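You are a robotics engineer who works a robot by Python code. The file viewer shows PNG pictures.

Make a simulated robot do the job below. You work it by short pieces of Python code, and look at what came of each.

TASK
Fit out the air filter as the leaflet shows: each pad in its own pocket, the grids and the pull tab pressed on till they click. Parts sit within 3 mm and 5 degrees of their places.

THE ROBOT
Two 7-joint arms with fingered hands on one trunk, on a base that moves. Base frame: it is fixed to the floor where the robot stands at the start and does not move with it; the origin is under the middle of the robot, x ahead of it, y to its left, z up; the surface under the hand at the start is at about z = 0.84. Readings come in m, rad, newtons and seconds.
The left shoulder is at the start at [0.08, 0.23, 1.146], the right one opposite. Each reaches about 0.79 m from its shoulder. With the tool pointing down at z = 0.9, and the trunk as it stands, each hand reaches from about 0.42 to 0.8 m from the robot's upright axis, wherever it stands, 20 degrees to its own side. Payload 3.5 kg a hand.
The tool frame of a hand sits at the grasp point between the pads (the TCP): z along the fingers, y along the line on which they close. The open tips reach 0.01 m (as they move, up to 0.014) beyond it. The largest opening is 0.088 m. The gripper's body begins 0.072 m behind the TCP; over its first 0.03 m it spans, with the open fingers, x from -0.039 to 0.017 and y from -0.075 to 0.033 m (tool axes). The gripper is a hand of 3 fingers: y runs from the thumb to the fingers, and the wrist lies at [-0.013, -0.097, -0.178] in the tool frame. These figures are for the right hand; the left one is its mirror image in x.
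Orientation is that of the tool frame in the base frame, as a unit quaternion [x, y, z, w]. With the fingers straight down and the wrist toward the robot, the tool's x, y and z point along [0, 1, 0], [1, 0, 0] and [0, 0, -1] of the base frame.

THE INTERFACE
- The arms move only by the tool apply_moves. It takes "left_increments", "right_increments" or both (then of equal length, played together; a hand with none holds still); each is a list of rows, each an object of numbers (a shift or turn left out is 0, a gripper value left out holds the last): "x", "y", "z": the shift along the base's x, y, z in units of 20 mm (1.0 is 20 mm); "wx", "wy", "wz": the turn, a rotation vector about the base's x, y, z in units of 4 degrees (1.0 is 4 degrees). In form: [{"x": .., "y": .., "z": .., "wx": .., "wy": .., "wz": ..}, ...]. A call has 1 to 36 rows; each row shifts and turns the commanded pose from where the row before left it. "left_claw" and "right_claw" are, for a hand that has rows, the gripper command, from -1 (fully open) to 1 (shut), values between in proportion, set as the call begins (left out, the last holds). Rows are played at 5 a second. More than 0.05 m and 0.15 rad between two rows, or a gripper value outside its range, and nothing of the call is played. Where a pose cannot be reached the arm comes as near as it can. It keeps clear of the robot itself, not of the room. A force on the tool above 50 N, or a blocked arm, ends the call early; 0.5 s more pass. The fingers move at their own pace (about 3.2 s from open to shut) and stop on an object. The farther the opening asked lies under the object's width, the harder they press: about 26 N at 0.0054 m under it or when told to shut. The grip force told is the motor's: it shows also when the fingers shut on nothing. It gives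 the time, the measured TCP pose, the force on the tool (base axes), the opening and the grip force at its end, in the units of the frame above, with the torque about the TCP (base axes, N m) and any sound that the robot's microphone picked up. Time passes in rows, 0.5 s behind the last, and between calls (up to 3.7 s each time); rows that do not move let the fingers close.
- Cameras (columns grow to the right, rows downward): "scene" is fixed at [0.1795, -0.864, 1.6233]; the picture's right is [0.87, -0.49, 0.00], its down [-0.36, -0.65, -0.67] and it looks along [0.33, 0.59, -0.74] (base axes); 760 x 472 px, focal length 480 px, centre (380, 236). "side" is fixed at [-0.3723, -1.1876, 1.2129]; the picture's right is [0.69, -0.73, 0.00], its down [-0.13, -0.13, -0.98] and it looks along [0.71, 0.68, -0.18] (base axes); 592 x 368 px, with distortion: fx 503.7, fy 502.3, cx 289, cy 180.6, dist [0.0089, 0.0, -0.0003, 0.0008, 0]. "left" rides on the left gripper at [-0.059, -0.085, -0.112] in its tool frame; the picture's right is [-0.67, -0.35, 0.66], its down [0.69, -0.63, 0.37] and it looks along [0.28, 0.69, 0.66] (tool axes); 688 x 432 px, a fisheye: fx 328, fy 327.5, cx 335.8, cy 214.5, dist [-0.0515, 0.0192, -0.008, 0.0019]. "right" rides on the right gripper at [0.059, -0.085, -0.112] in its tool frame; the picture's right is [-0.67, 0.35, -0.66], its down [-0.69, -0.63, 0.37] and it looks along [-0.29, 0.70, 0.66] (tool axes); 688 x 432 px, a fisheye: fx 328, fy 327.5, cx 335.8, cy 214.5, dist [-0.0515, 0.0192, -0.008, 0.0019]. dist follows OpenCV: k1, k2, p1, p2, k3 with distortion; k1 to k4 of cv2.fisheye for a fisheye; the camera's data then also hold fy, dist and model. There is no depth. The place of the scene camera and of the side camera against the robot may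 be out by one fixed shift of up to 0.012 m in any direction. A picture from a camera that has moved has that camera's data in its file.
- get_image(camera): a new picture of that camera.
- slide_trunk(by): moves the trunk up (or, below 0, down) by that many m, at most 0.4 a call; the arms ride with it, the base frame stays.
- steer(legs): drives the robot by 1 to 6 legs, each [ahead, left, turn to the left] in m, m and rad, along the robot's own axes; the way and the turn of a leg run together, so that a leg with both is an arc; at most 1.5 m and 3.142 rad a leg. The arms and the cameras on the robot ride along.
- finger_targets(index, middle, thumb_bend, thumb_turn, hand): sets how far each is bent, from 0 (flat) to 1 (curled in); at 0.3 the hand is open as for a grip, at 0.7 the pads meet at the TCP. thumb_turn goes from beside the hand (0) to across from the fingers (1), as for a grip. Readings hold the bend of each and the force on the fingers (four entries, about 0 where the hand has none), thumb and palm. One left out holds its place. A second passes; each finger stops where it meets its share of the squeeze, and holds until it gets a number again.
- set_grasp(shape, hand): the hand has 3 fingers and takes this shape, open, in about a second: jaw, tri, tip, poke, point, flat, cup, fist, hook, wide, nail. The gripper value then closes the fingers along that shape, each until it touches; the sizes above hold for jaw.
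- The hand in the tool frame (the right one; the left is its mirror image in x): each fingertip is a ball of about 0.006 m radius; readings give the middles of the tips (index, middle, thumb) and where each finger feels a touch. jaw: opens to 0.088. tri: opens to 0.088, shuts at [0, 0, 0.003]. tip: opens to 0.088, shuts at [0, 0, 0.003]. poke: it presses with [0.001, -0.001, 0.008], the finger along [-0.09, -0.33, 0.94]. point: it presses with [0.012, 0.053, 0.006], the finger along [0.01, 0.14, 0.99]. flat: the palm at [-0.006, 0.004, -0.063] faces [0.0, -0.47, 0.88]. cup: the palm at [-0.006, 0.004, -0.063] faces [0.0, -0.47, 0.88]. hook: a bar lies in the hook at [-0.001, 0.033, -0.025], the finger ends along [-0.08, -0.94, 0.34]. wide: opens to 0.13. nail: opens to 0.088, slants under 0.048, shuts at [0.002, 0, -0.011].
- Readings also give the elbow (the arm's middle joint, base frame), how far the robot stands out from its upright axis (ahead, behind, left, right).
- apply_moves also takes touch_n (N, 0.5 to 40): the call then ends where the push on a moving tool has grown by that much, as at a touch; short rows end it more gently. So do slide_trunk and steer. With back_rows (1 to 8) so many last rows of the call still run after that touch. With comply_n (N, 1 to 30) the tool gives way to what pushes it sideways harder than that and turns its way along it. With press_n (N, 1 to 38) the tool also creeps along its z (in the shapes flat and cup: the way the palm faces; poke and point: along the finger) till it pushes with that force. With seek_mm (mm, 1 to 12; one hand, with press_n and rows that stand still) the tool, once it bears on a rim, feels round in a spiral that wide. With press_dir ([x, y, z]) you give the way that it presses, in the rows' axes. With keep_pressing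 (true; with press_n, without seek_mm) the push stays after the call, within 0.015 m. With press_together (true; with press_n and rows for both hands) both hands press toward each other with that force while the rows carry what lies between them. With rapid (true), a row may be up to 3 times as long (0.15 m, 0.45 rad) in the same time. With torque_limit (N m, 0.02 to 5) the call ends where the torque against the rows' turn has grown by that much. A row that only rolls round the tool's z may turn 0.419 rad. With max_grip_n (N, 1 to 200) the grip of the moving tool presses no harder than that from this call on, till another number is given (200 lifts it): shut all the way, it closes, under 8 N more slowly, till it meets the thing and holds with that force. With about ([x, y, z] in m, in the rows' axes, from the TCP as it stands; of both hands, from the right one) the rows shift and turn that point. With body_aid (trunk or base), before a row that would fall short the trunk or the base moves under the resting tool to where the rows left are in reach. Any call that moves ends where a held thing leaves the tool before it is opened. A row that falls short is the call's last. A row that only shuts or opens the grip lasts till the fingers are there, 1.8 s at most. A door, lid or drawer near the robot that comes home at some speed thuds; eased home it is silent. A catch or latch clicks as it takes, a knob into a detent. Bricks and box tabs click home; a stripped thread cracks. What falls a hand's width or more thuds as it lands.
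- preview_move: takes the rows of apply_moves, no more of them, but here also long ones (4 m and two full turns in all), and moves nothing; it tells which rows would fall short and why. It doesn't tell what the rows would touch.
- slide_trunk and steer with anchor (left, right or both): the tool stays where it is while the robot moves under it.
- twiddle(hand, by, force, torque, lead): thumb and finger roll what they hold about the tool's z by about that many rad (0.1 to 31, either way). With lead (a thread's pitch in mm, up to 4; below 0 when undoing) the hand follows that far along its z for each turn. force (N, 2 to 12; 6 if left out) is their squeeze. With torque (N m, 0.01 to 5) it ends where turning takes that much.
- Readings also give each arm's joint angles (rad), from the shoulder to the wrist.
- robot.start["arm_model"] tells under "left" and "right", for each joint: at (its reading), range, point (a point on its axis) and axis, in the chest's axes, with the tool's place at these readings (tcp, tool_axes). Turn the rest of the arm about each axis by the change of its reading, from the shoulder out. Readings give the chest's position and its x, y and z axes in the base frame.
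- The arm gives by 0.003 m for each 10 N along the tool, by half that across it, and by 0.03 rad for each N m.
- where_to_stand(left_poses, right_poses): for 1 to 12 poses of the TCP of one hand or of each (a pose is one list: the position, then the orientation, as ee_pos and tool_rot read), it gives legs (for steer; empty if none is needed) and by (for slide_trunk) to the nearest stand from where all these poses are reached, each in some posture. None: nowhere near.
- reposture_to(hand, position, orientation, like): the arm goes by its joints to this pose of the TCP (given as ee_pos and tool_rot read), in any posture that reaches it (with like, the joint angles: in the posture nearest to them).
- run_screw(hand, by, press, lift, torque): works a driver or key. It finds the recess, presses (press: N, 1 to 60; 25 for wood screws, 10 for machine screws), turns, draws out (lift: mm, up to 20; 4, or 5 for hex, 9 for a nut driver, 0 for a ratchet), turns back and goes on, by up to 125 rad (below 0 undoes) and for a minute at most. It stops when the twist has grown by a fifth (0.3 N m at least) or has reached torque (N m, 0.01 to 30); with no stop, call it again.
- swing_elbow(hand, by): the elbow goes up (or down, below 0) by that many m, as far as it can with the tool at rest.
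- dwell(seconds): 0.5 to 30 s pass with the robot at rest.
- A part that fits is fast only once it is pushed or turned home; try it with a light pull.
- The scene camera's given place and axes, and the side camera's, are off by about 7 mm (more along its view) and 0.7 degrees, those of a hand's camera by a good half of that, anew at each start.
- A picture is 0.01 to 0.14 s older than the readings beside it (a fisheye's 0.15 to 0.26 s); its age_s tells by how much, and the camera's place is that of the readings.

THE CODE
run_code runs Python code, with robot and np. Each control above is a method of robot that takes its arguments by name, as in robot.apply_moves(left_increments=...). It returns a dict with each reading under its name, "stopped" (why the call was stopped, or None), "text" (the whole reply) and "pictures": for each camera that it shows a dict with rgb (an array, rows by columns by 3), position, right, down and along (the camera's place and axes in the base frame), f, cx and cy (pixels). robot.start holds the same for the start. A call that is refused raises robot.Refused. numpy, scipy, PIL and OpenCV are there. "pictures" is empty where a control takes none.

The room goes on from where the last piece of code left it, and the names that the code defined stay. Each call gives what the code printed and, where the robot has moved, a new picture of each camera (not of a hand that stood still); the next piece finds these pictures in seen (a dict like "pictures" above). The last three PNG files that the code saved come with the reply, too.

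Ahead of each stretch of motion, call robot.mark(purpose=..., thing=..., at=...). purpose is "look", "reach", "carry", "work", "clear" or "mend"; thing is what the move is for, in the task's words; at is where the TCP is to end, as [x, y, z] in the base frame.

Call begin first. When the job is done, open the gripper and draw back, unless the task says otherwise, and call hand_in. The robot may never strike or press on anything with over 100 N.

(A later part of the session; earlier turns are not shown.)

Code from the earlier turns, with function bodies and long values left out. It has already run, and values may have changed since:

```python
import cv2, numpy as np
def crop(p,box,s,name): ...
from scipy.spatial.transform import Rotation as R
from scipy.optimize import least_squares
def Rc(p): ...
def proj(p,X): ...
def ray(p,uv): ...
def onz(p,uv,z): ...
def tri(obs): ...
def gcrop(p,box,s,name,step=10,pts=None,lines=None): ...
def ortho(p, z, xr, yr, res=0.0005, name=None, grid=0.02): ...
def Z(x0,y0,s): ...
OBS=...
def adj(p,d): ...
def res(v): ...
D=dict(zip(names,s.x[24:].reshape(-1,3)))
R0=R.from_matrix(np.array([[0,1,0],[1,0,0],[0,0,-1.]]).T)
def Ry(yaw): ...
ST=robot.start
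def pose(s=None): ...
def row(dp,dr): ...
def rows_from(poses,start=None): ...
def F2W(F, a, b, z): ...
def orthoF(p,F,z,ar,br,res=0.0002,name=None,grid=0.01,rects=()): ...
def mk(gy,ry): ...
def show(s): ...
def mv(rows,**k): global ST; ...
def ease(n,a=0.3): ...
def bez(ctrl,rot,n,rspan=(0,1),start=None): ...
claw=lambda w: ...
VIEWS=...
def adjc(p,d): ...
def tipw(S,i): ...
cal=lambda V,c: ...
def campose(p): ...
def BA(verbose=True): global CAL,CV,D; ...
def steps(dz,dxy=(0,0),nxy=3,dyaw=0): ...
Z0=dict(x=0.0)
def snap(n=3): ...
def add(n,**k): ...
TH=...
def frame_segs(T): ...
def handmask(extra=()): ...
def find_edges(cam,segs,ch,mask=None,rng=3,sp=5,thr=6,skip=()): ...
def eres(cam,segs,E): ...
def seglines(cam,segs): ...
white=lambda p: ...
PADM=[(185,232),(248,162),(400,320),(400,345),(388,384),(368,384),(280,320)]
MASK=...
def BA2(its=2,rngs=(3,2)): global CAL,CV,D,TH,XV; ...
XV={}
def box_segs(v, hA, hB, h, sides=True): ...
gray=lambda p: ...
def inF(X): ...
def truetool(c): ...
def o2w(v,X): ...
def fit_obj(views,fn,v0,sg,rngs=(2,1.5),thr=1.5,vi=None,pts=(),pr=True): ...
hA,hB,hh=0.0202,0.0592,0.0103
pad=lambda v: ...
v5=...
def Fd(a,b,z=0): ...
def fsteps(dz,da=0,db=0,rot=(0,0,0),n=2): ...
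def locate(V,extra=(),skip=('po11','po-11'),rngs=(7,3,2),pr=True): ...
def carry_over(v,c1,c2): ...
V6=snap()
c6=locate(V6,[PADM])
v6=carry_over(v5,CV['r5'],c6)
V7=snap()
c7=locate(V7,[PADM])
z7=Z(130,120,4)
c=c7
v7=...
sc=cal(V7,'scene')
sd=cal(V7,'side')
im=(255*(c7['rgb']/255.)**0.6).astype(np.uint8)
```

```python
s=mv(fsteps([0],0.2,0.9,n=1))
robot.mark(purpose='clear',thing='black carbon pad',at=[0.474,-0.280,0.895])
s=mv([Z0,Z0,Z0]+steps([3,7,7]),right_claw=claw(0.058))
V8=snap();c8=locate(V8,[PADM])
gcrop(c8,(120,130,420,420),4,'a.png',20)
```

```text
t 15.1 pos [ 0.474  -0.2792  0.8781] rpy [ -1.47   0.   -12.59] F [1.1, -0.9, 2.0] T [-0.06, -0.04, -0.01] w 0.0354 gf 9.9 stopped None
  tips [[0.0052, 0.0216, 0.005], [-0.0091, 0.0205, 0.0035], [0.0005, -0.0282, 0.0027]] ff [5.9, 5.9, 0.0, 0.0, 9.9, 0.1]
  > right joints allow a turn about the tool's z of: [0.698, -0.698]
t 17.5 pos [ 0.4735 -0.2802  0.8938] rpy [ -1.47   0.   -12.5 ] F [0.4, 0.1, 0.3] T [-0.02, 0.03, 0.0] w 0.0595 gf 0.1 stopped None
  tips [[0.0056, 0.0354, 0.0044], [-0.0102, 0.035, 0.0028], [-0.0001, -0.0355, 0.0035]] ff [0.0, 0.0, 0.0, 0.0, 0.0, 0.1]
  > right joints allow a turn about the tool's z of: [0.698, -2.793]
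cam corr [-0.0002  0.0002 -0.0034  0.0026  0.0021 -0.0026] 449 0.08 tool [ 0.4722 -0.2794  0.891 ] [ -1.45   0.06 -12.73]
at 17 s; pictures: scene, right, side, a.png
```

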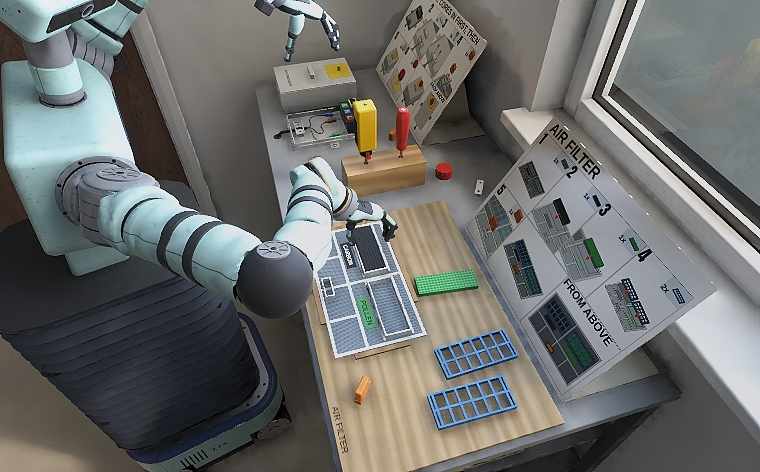

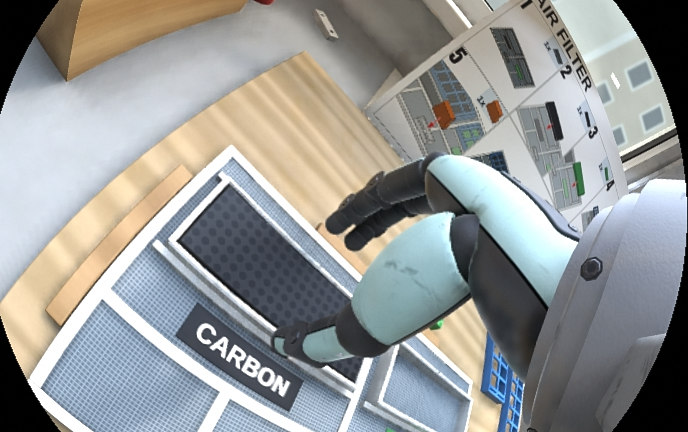

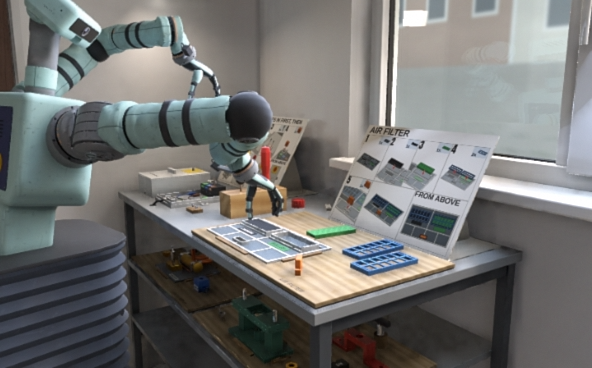

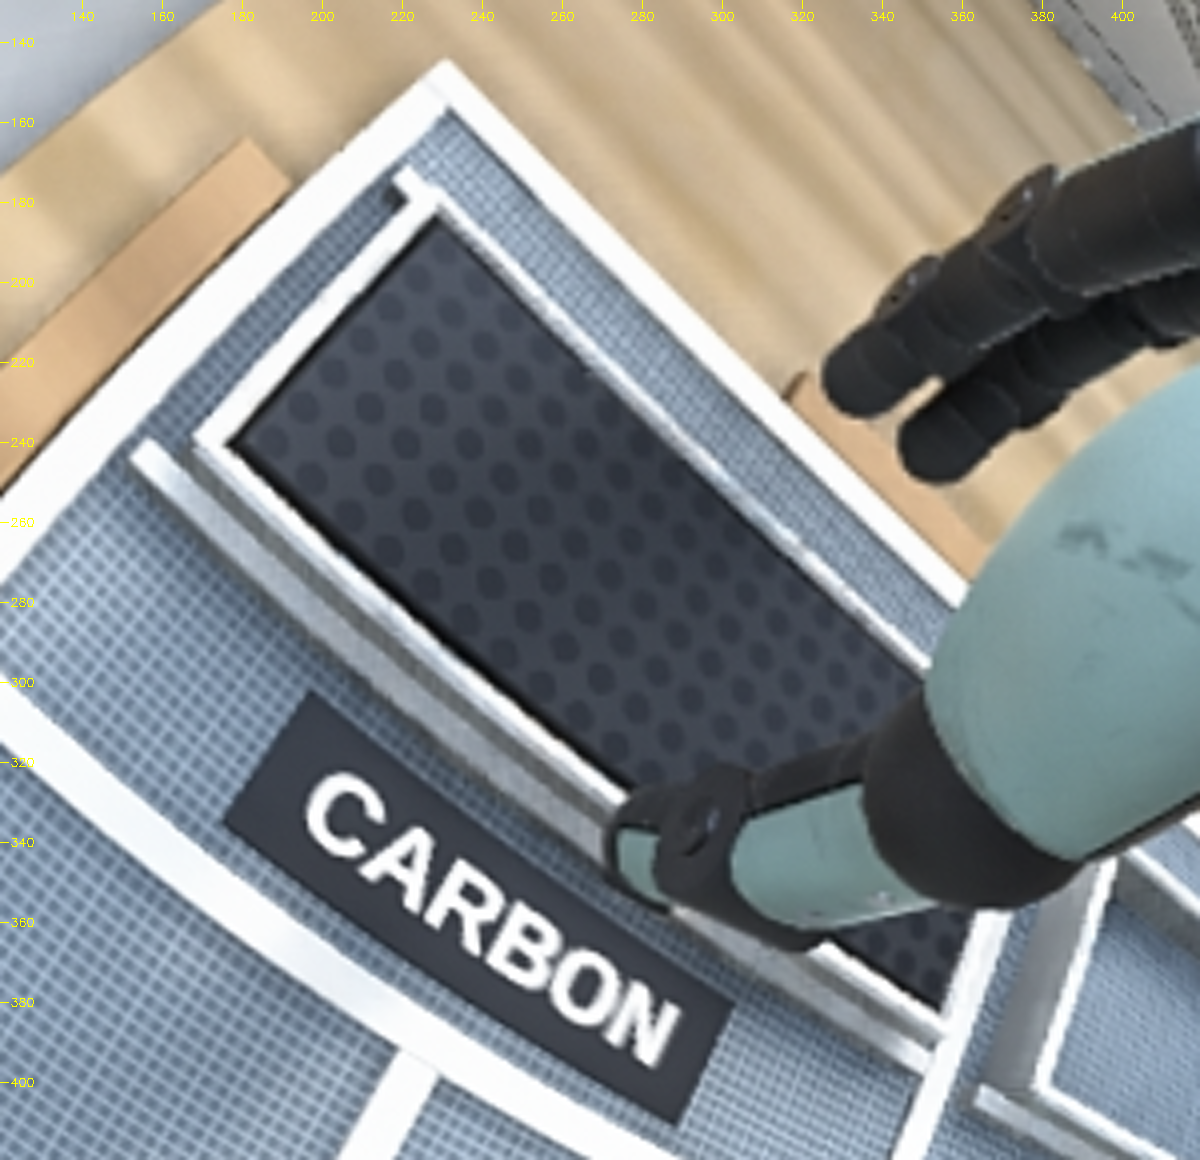

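```python
robot.mark(purpose='reach',thing='green pollen pad',at=[0.5662,-0.4282,0.864])
s=mv(bez([(0.48,-0.29,0.925),(0.5662,-0.4282,0.93),(0.5662,-0.4282,0.882)],Ry(-109.1),15))
V9=snap();S9=ST;print(s['right_elbow'],s['right_joint angles'])
```

```text
t 20.8 pos [ 0.5687 -0.427   0.8815] rpy [  -0.21   -0.15 -109.45] F [0.4, 0.4, 0.3] T [0.0, -0.01, -0.01] w 0.0595 gf 0.1 stopped None
  tips [[0.0056, 0.0354, 0.0044], [-0.0102, 0.035, 0.0028], [-0.0001, -0.0355, 0.0035]] ff [0.0, 0.0, 0.0, 0.0, 0.1, 0.0]
  > right joints allow a turn about the tool's z of: [0.349, -1.92]
[0.3314, -0.4013, 1.1778] [1.735, 1.054, -1.92, 1.216, 2.138, -1.923, 3.019]
at 21 s; pictures: scene, right, side
```

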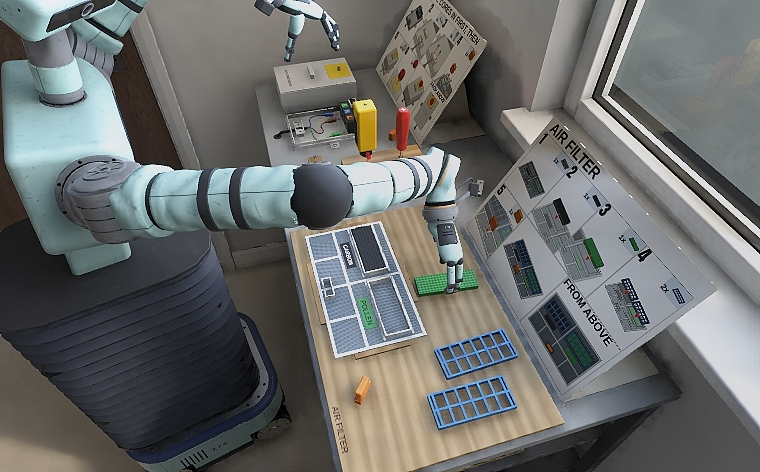

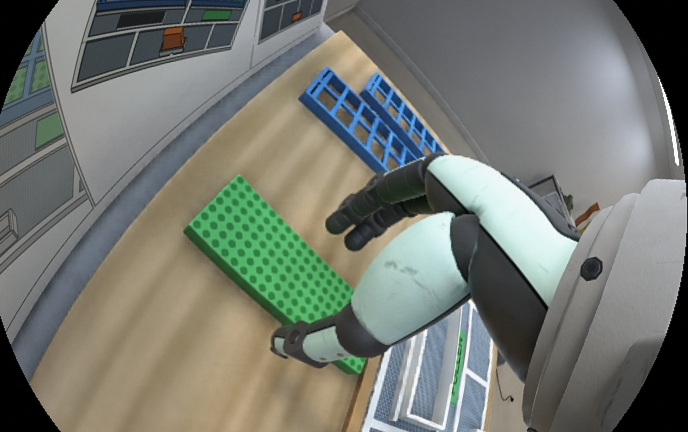

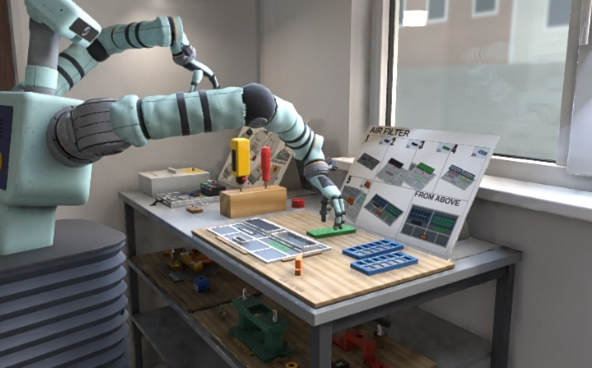

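```python
c=cal(V9,'right')
gcrop(c,(160,150,520,432),3.5,'a.png',20,pts=proj(c,[D[n] for n in('g1','g2','g3','g4','FR','NR')]))
gcrop(c,(280,20,460,190),7,'b.png',20,pts=proj(c,[D[n] for n in('G1c','G2c','B_FR','G1m')]))
gcrop(c,(0,0,340,270),4,'c.png',20)
```

```text
at 21 s; pictures: a.png, b.png, c.png
```

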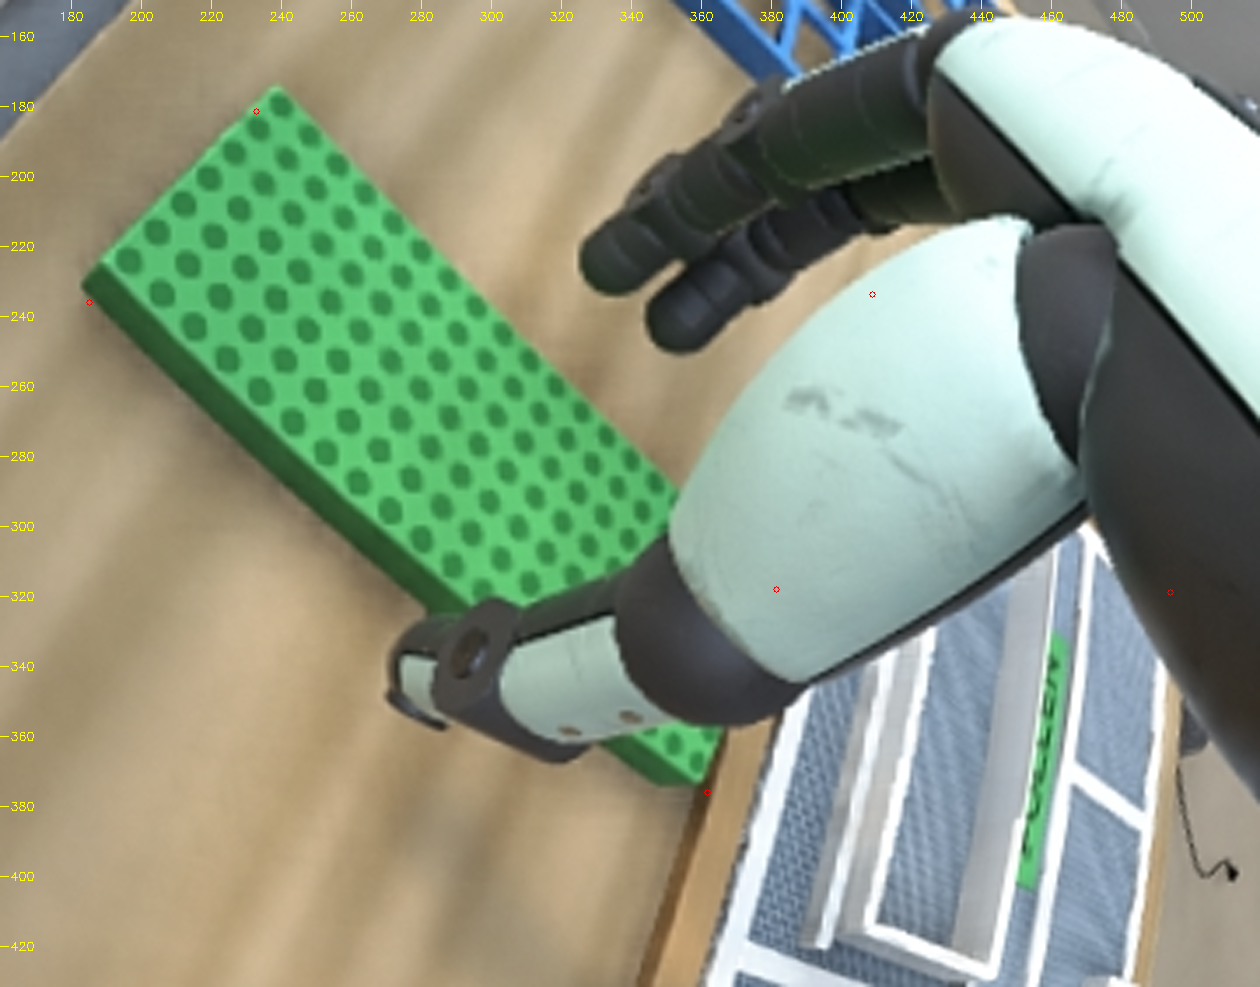

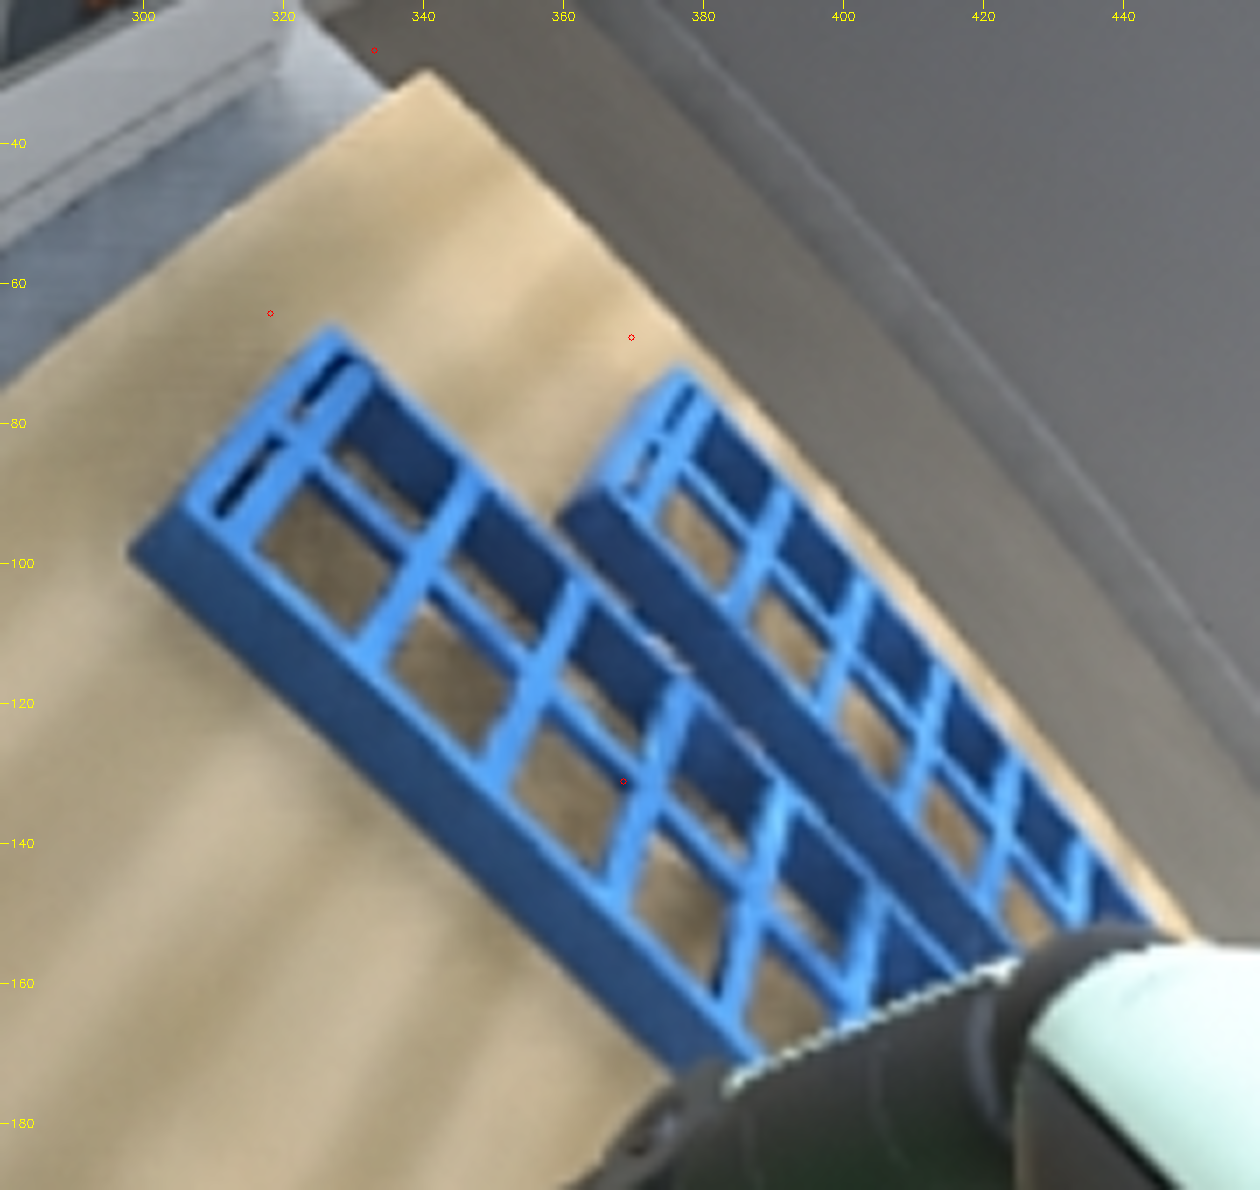

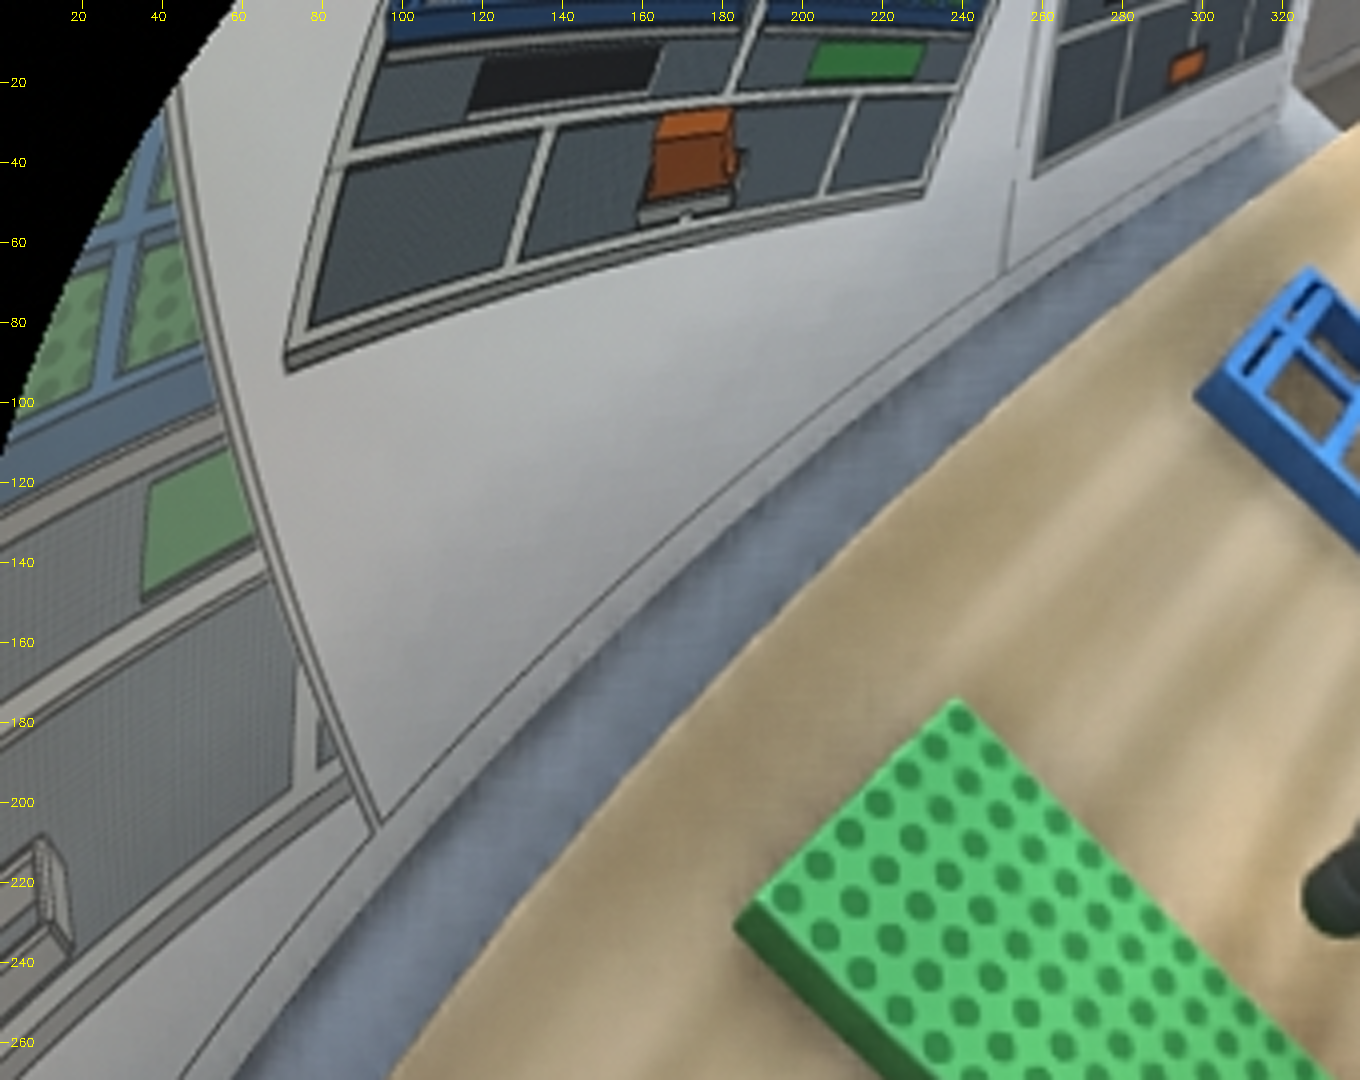

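```python
def pnp(V,pts,pr=True):
    c0=cal(V,'right')
    so=least_squares(lambda x:np.r_[np.concatenate([(proj(adj(c0,x),X)[0]-uv)/0.6 for X,uv in pts]),x/np.array([.004]*3+[.012]*3)],np.zeros(6),x_scale='jac')
    c=adj(c0,so.x);p,r=truetool(c)
    if pr:print('corr',so.x,'res',[np.round(proj(c,X)[0]-uv,1).tolist() for X,uv in pts],'tool',p,np.round((r*R0.inv()).as_euler('xyz',degrees=True),2))
    return c,so.x
a9=Z(160,150,3.5);b9=Z(280,20,7)
o9=dict(g2=a9(102,260),g3=a9(277,84),g1=a9(701,783),G1c=b9(333,320),G2c=b9(684,361),B_FR=b9(429,68),G1m=b9(651,795),TR=a9(1067,771))
c9,x9=pnp(V9,[(D[n],uv) for n,uv in o9.items()])
VIEWS['r9']=('right',V9['right']);CV['r9']=c9;XV['r9']=x9;MASK['r9']=handmask()
for n,uv in o9.items():OBS[n]['r9']=uv
VIEWS['r8']=('right',V8['right']);CV['r8']=c8;XV['r8']=np.array([-0.0002,0.0002,-0.0034,0.0026,0.0021,-0.0026]);MASK['r8']=handmask()
gc=np.mean([D['g%d'%i] for i in(1,2,3,4)],0);p,r=truetool(c9);print(gc,r.inv().apply(gc-p))
sc=cal(V9,'scene');sd=cal(V9,'side')
tp=np.array([[0.005,0.035,0.0035],[-0.0093,0.035,0.003],[0,-0.0355,0.0025]])
p2,r2_=pose(S9)
gcrop(sc,(410,250,490,310),12,'a.png',10,pts=proj(sc,p+r.apply(tp)));gcrop(sd,(300,200,365,245),14,'b.png',10,pts=proj(sd,p+r.apply(tp)))
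```

```text
corr [-0.0007  0.0051 -0.0022  0.0051  0.0164  0.0362] res [[0.3, 0.2], [-0.2, -0.2], [-0.2, 0.5], [-1.0, -0.3], [-0.6, 0.2], [0.7, 0.4], [1.2, -0.3], [-0.0, -0.8]] tool [ 0.5663 -0.4243  0.8821] [  -1.16   -0.3  -107.23]
[ 0.5661 -0.4282  0.865 ] [0.0013 0.0036 0.0172]
at 21 s; pictures: a.png, b.png
```

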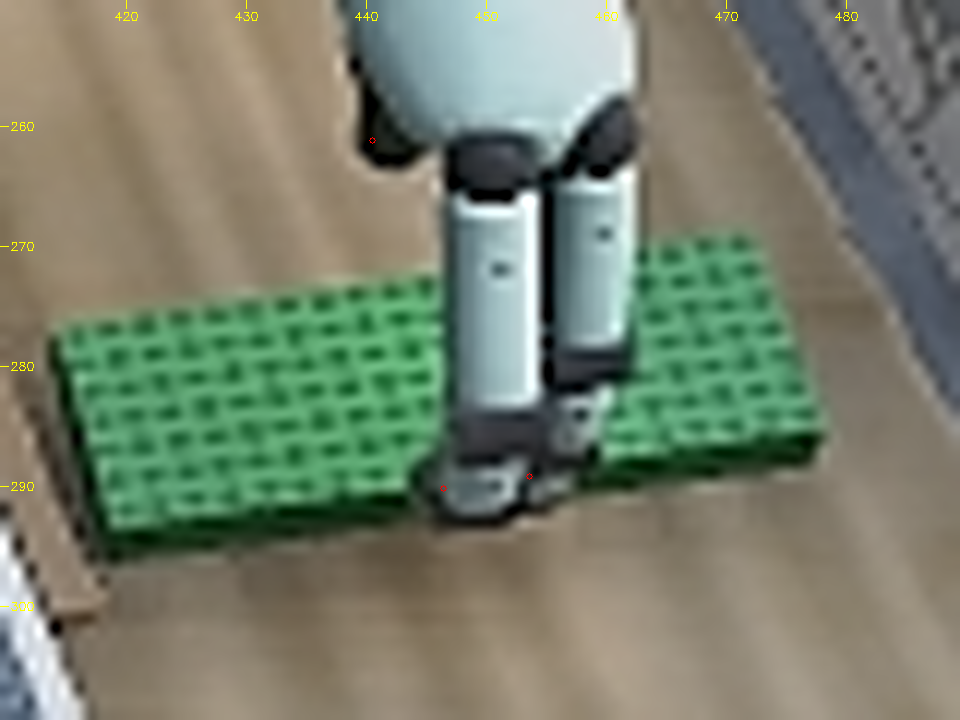

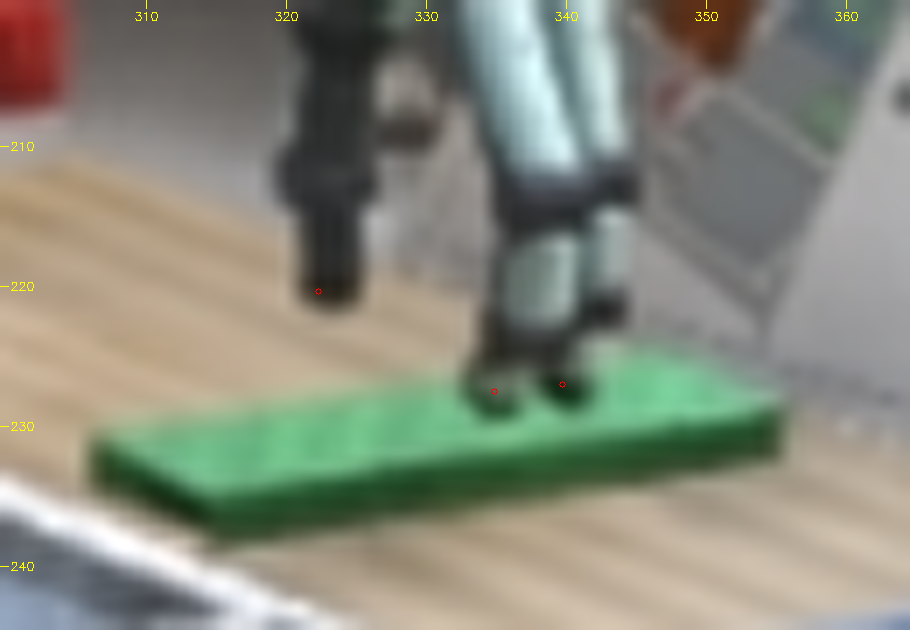

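```python
def corr_steps(dz,ptrue,rtrue,pt,rt,n=3):
    dr=(rt*rtrue.inv()).as_rotvec();dp=np.array(pt)-ptrue;dz=np.array(dz,float);dz=dz/dz.sum()*dp[2];rows=[]
    for i,d in enumerate(dz):
        k=1/n if i<n else 0
        rows.append(row((dp[0]*k,dp[1]*k,d),dr*k))
    return rows
s=mv(corr_steps([4,4,4,3,1.5,1],p,r,(0.5658,-0.4278,0.865),Ry(-109.0)),touch_n=3)
V10=snap();c=cal(V10,'right')
gcrop(c,(160,20,520,432),3,'a.png',20)
```

```text
t 22.5 pos [ 0.5669 -0.4301  0.8647] rpy [   1.04    0.07 -110.87] F [-0.1, -0.5, -0.9] T [0.0, -0.03, 0.0] w 0.0595 gf 0.0 stopped None
  tips [[0.0056, 0.0354, 0.0044], [-0.0102, 0.035, 0.0028], [-0.0001, -0.0355, 0.0035]] ff [0.0, 0.0, 0.0, 0.0, 0.0, 0.0]
  > right joints allow a turn about the tool's z of: [0.349, -1.92]
at 22 s; pictures: scene, right, side, a.png
```

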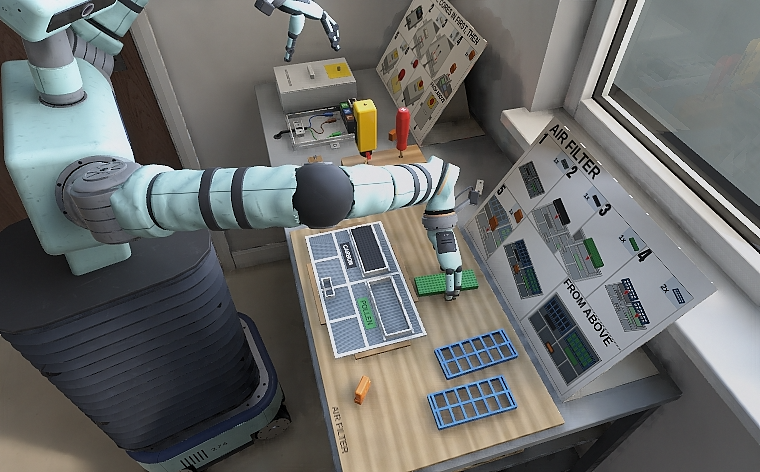

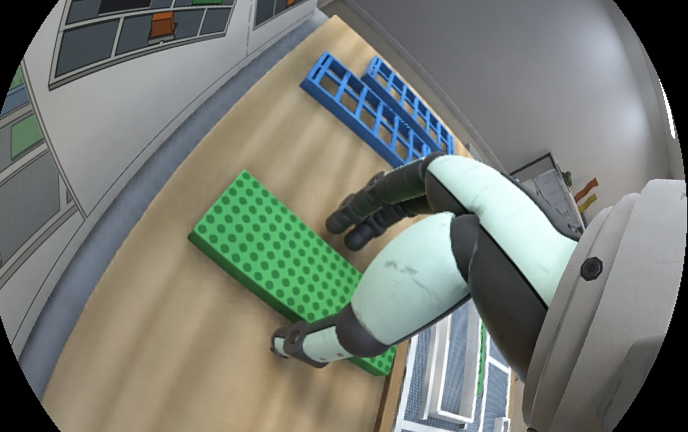

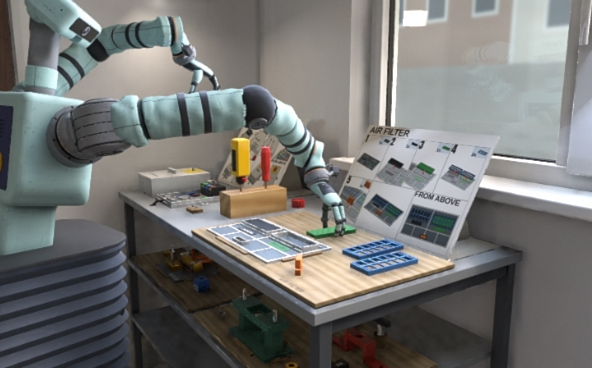

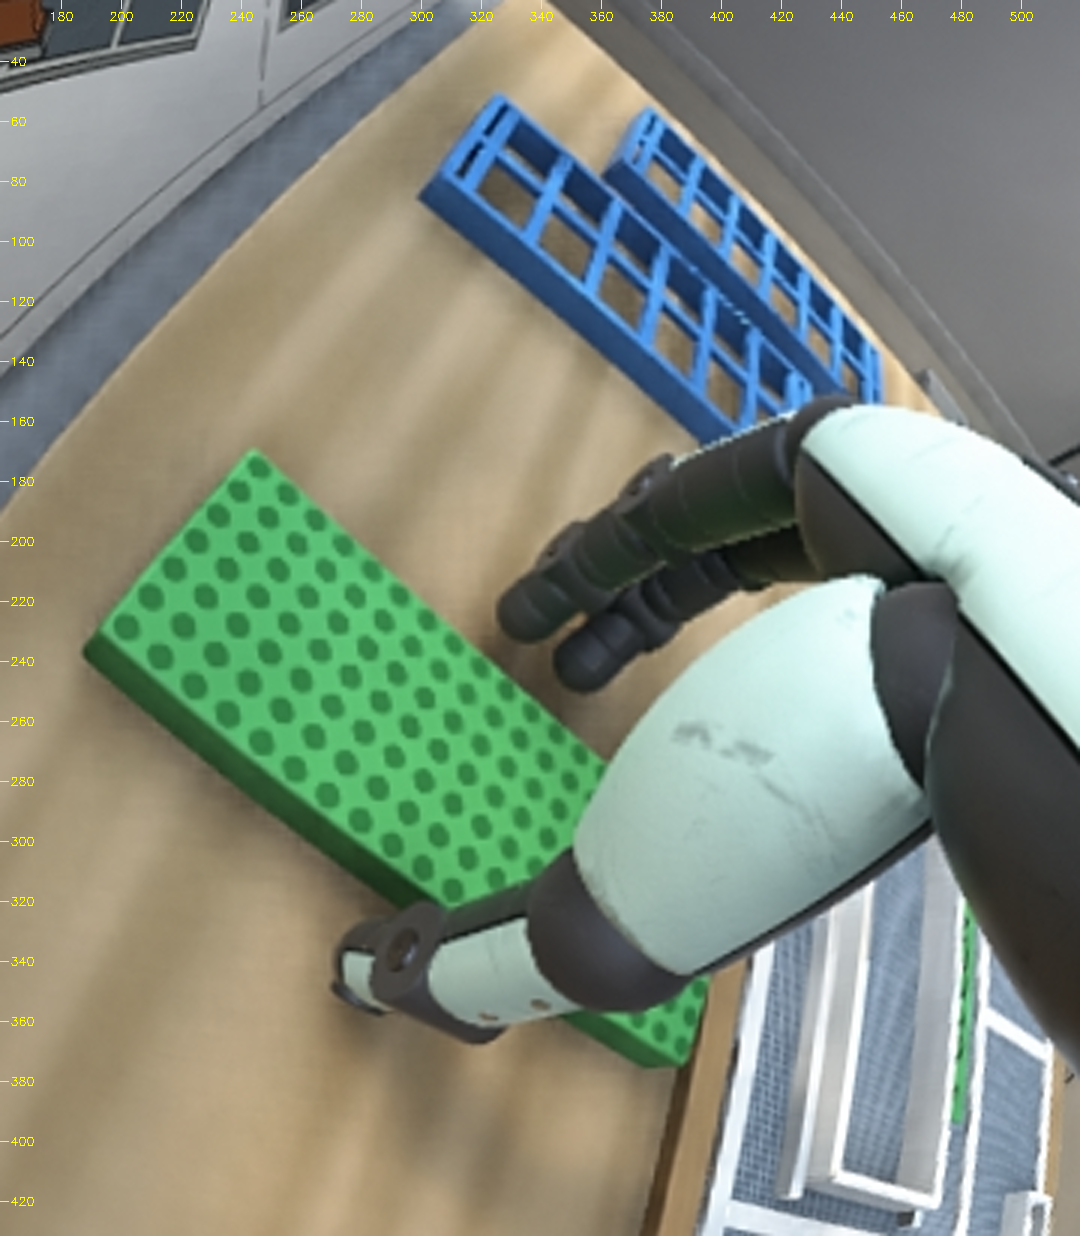

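```python
z=Z(160,20,3)
o10=dict(g2=z(100,628),g3=z(254,448),g1=z(684,1066),G1c=z(500,92),G2c=z(651,106),TR=z(984,1015))
c10,x10=pnp(V10,[(D[n],uv) for n,uv in o10.items()])
p,r=truetool(c10);print(r.inv().apply(gc-p))
```

```text
corr [0.0007 0.0034 0.0013 0.0021 0.002  0.0034] res [[0.4, 0.1], [-0.4, -0.2], [-0.0, 0.2], [-0.3, -0.1], [0.3, 0.2], [0.0, -0.1]] tool [ 0.5664 -0.4285  0.866 ] [   0.86   -0.02 -110.67]
[-0.0004 -0.0003  0.001 ]
at 22 s; pictures: none, as the robot has not moved
```

```python
s=mv(corr_steps([1],p,r,(0.5662,-0.4282,0.865),Ry(-109.3),n=1)+[Z0]*5,right_claw=1,max_grip_n=10)
V11=snap();c=cal(V11,'right')
gcrop(c,(160,20,520,432),3,'a.png',20)
```

```text
t 24.2 pos [ 0.566  -0.4312  0.8634] rpy [  -0.06    0.34 -109.45] F [-0.4, -0.5, -0.3] T [0.0, 0.01, 0.0] w 0.0371 gf 10.3 stopped None
  tips [[0.0047, 0.023, 0.0028], [-0.009, 0.0235, 0.0027], [0.0001, -0.0271, 0.0024]] ff [5.9, 2.5, 0.0, 0.0, 8.4, 0.1]
  > right joints allow a turn about the tool's z of: [0.349, -1.92]
at 24 s; pictures: scene, right, side, a.png
```

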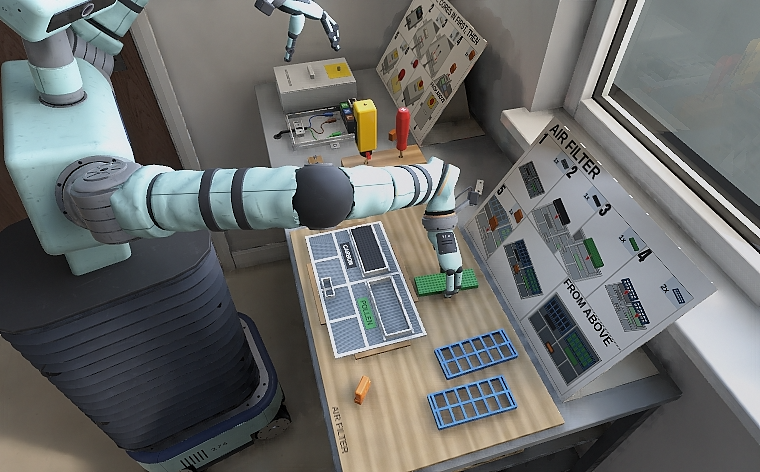

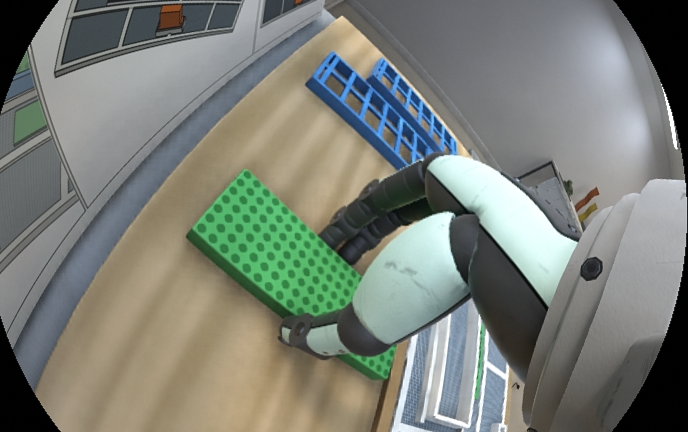

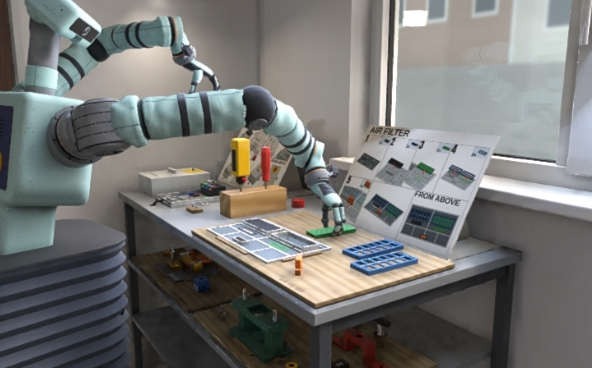

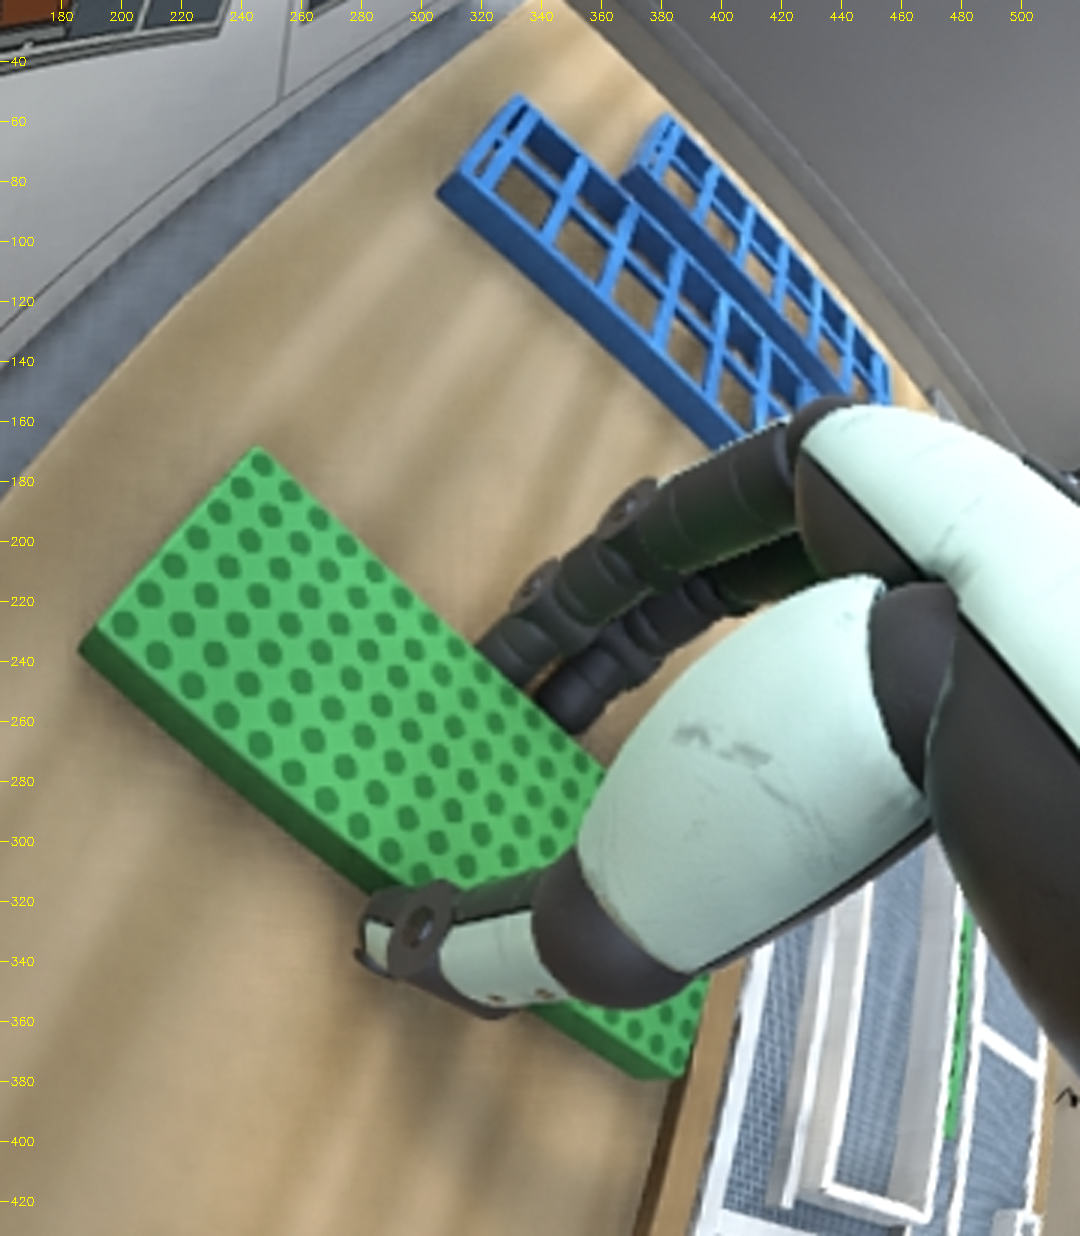

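```python
p,r=pose()
rows=bez([(p[0],p[1],0.93),(0.441,-0.4232,0.925),(0.441,-0.4232,0.886)],Ry(-12.76),18,rspan=(0.12,0.97))
pv=robot.preview_move(right_increments=rows);print(pv['text'])
if 'short' not in pv['text']:
    robot.mark(purpose='carry',thing='green pollen pad',at=[0.441,-0.4232,0.878])
    s=mv(rows)
    V12=snap();c12=locate(V12,[PADM])
    gcrop(c12,(100,100,440,432),3.5,'a.png',20,lines=seglines(c12,frame_segs(TH)))
    sc=cal(V12,'scene');sd=cal(V12,'side')
    gcrop(sc,(350,260,430,345),12,'b.png',10);gcrop(sd,(255,210,335,265),14,'c.png',10)
```

```text
every row is in reach
right fingertips at the last pose, as now bent (base frame): [[0.464, -0.422, 0.883], [0.461, -0.436, 0.883], [0.415, -0.416, 0.884]]
t 28.2 pos [ 0.4418 -0.423   0.8866] rpy [  0.57  -0.02 -12.75] F [-0.4, -0.7, -0.4] T [0.0, 0.02, 0.01] w 0.0365 gf 10.3 stopped None
  tips [[0.0047, 0.0221, 0.0028], [-0.009, 0.0235, 0.0027], [0.0001, -0.0271, 0.0024]] ff [6.9, 3.0, 0.0, 0.0, 9.9, 0.1]
  > right joints allow a turn about the tool's z of: [1.222, -0.175]
cam corr [ 0.0012  0.003   0.0005 -0.0069  0.0023 -0.0177] 654 0.14 tool [ 0.4393 -0.4214  0.8884] [  0.09  -0.13 -13.77]
at 28 s; pictures: scene, right, side, a.png, b.png, c.png
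```

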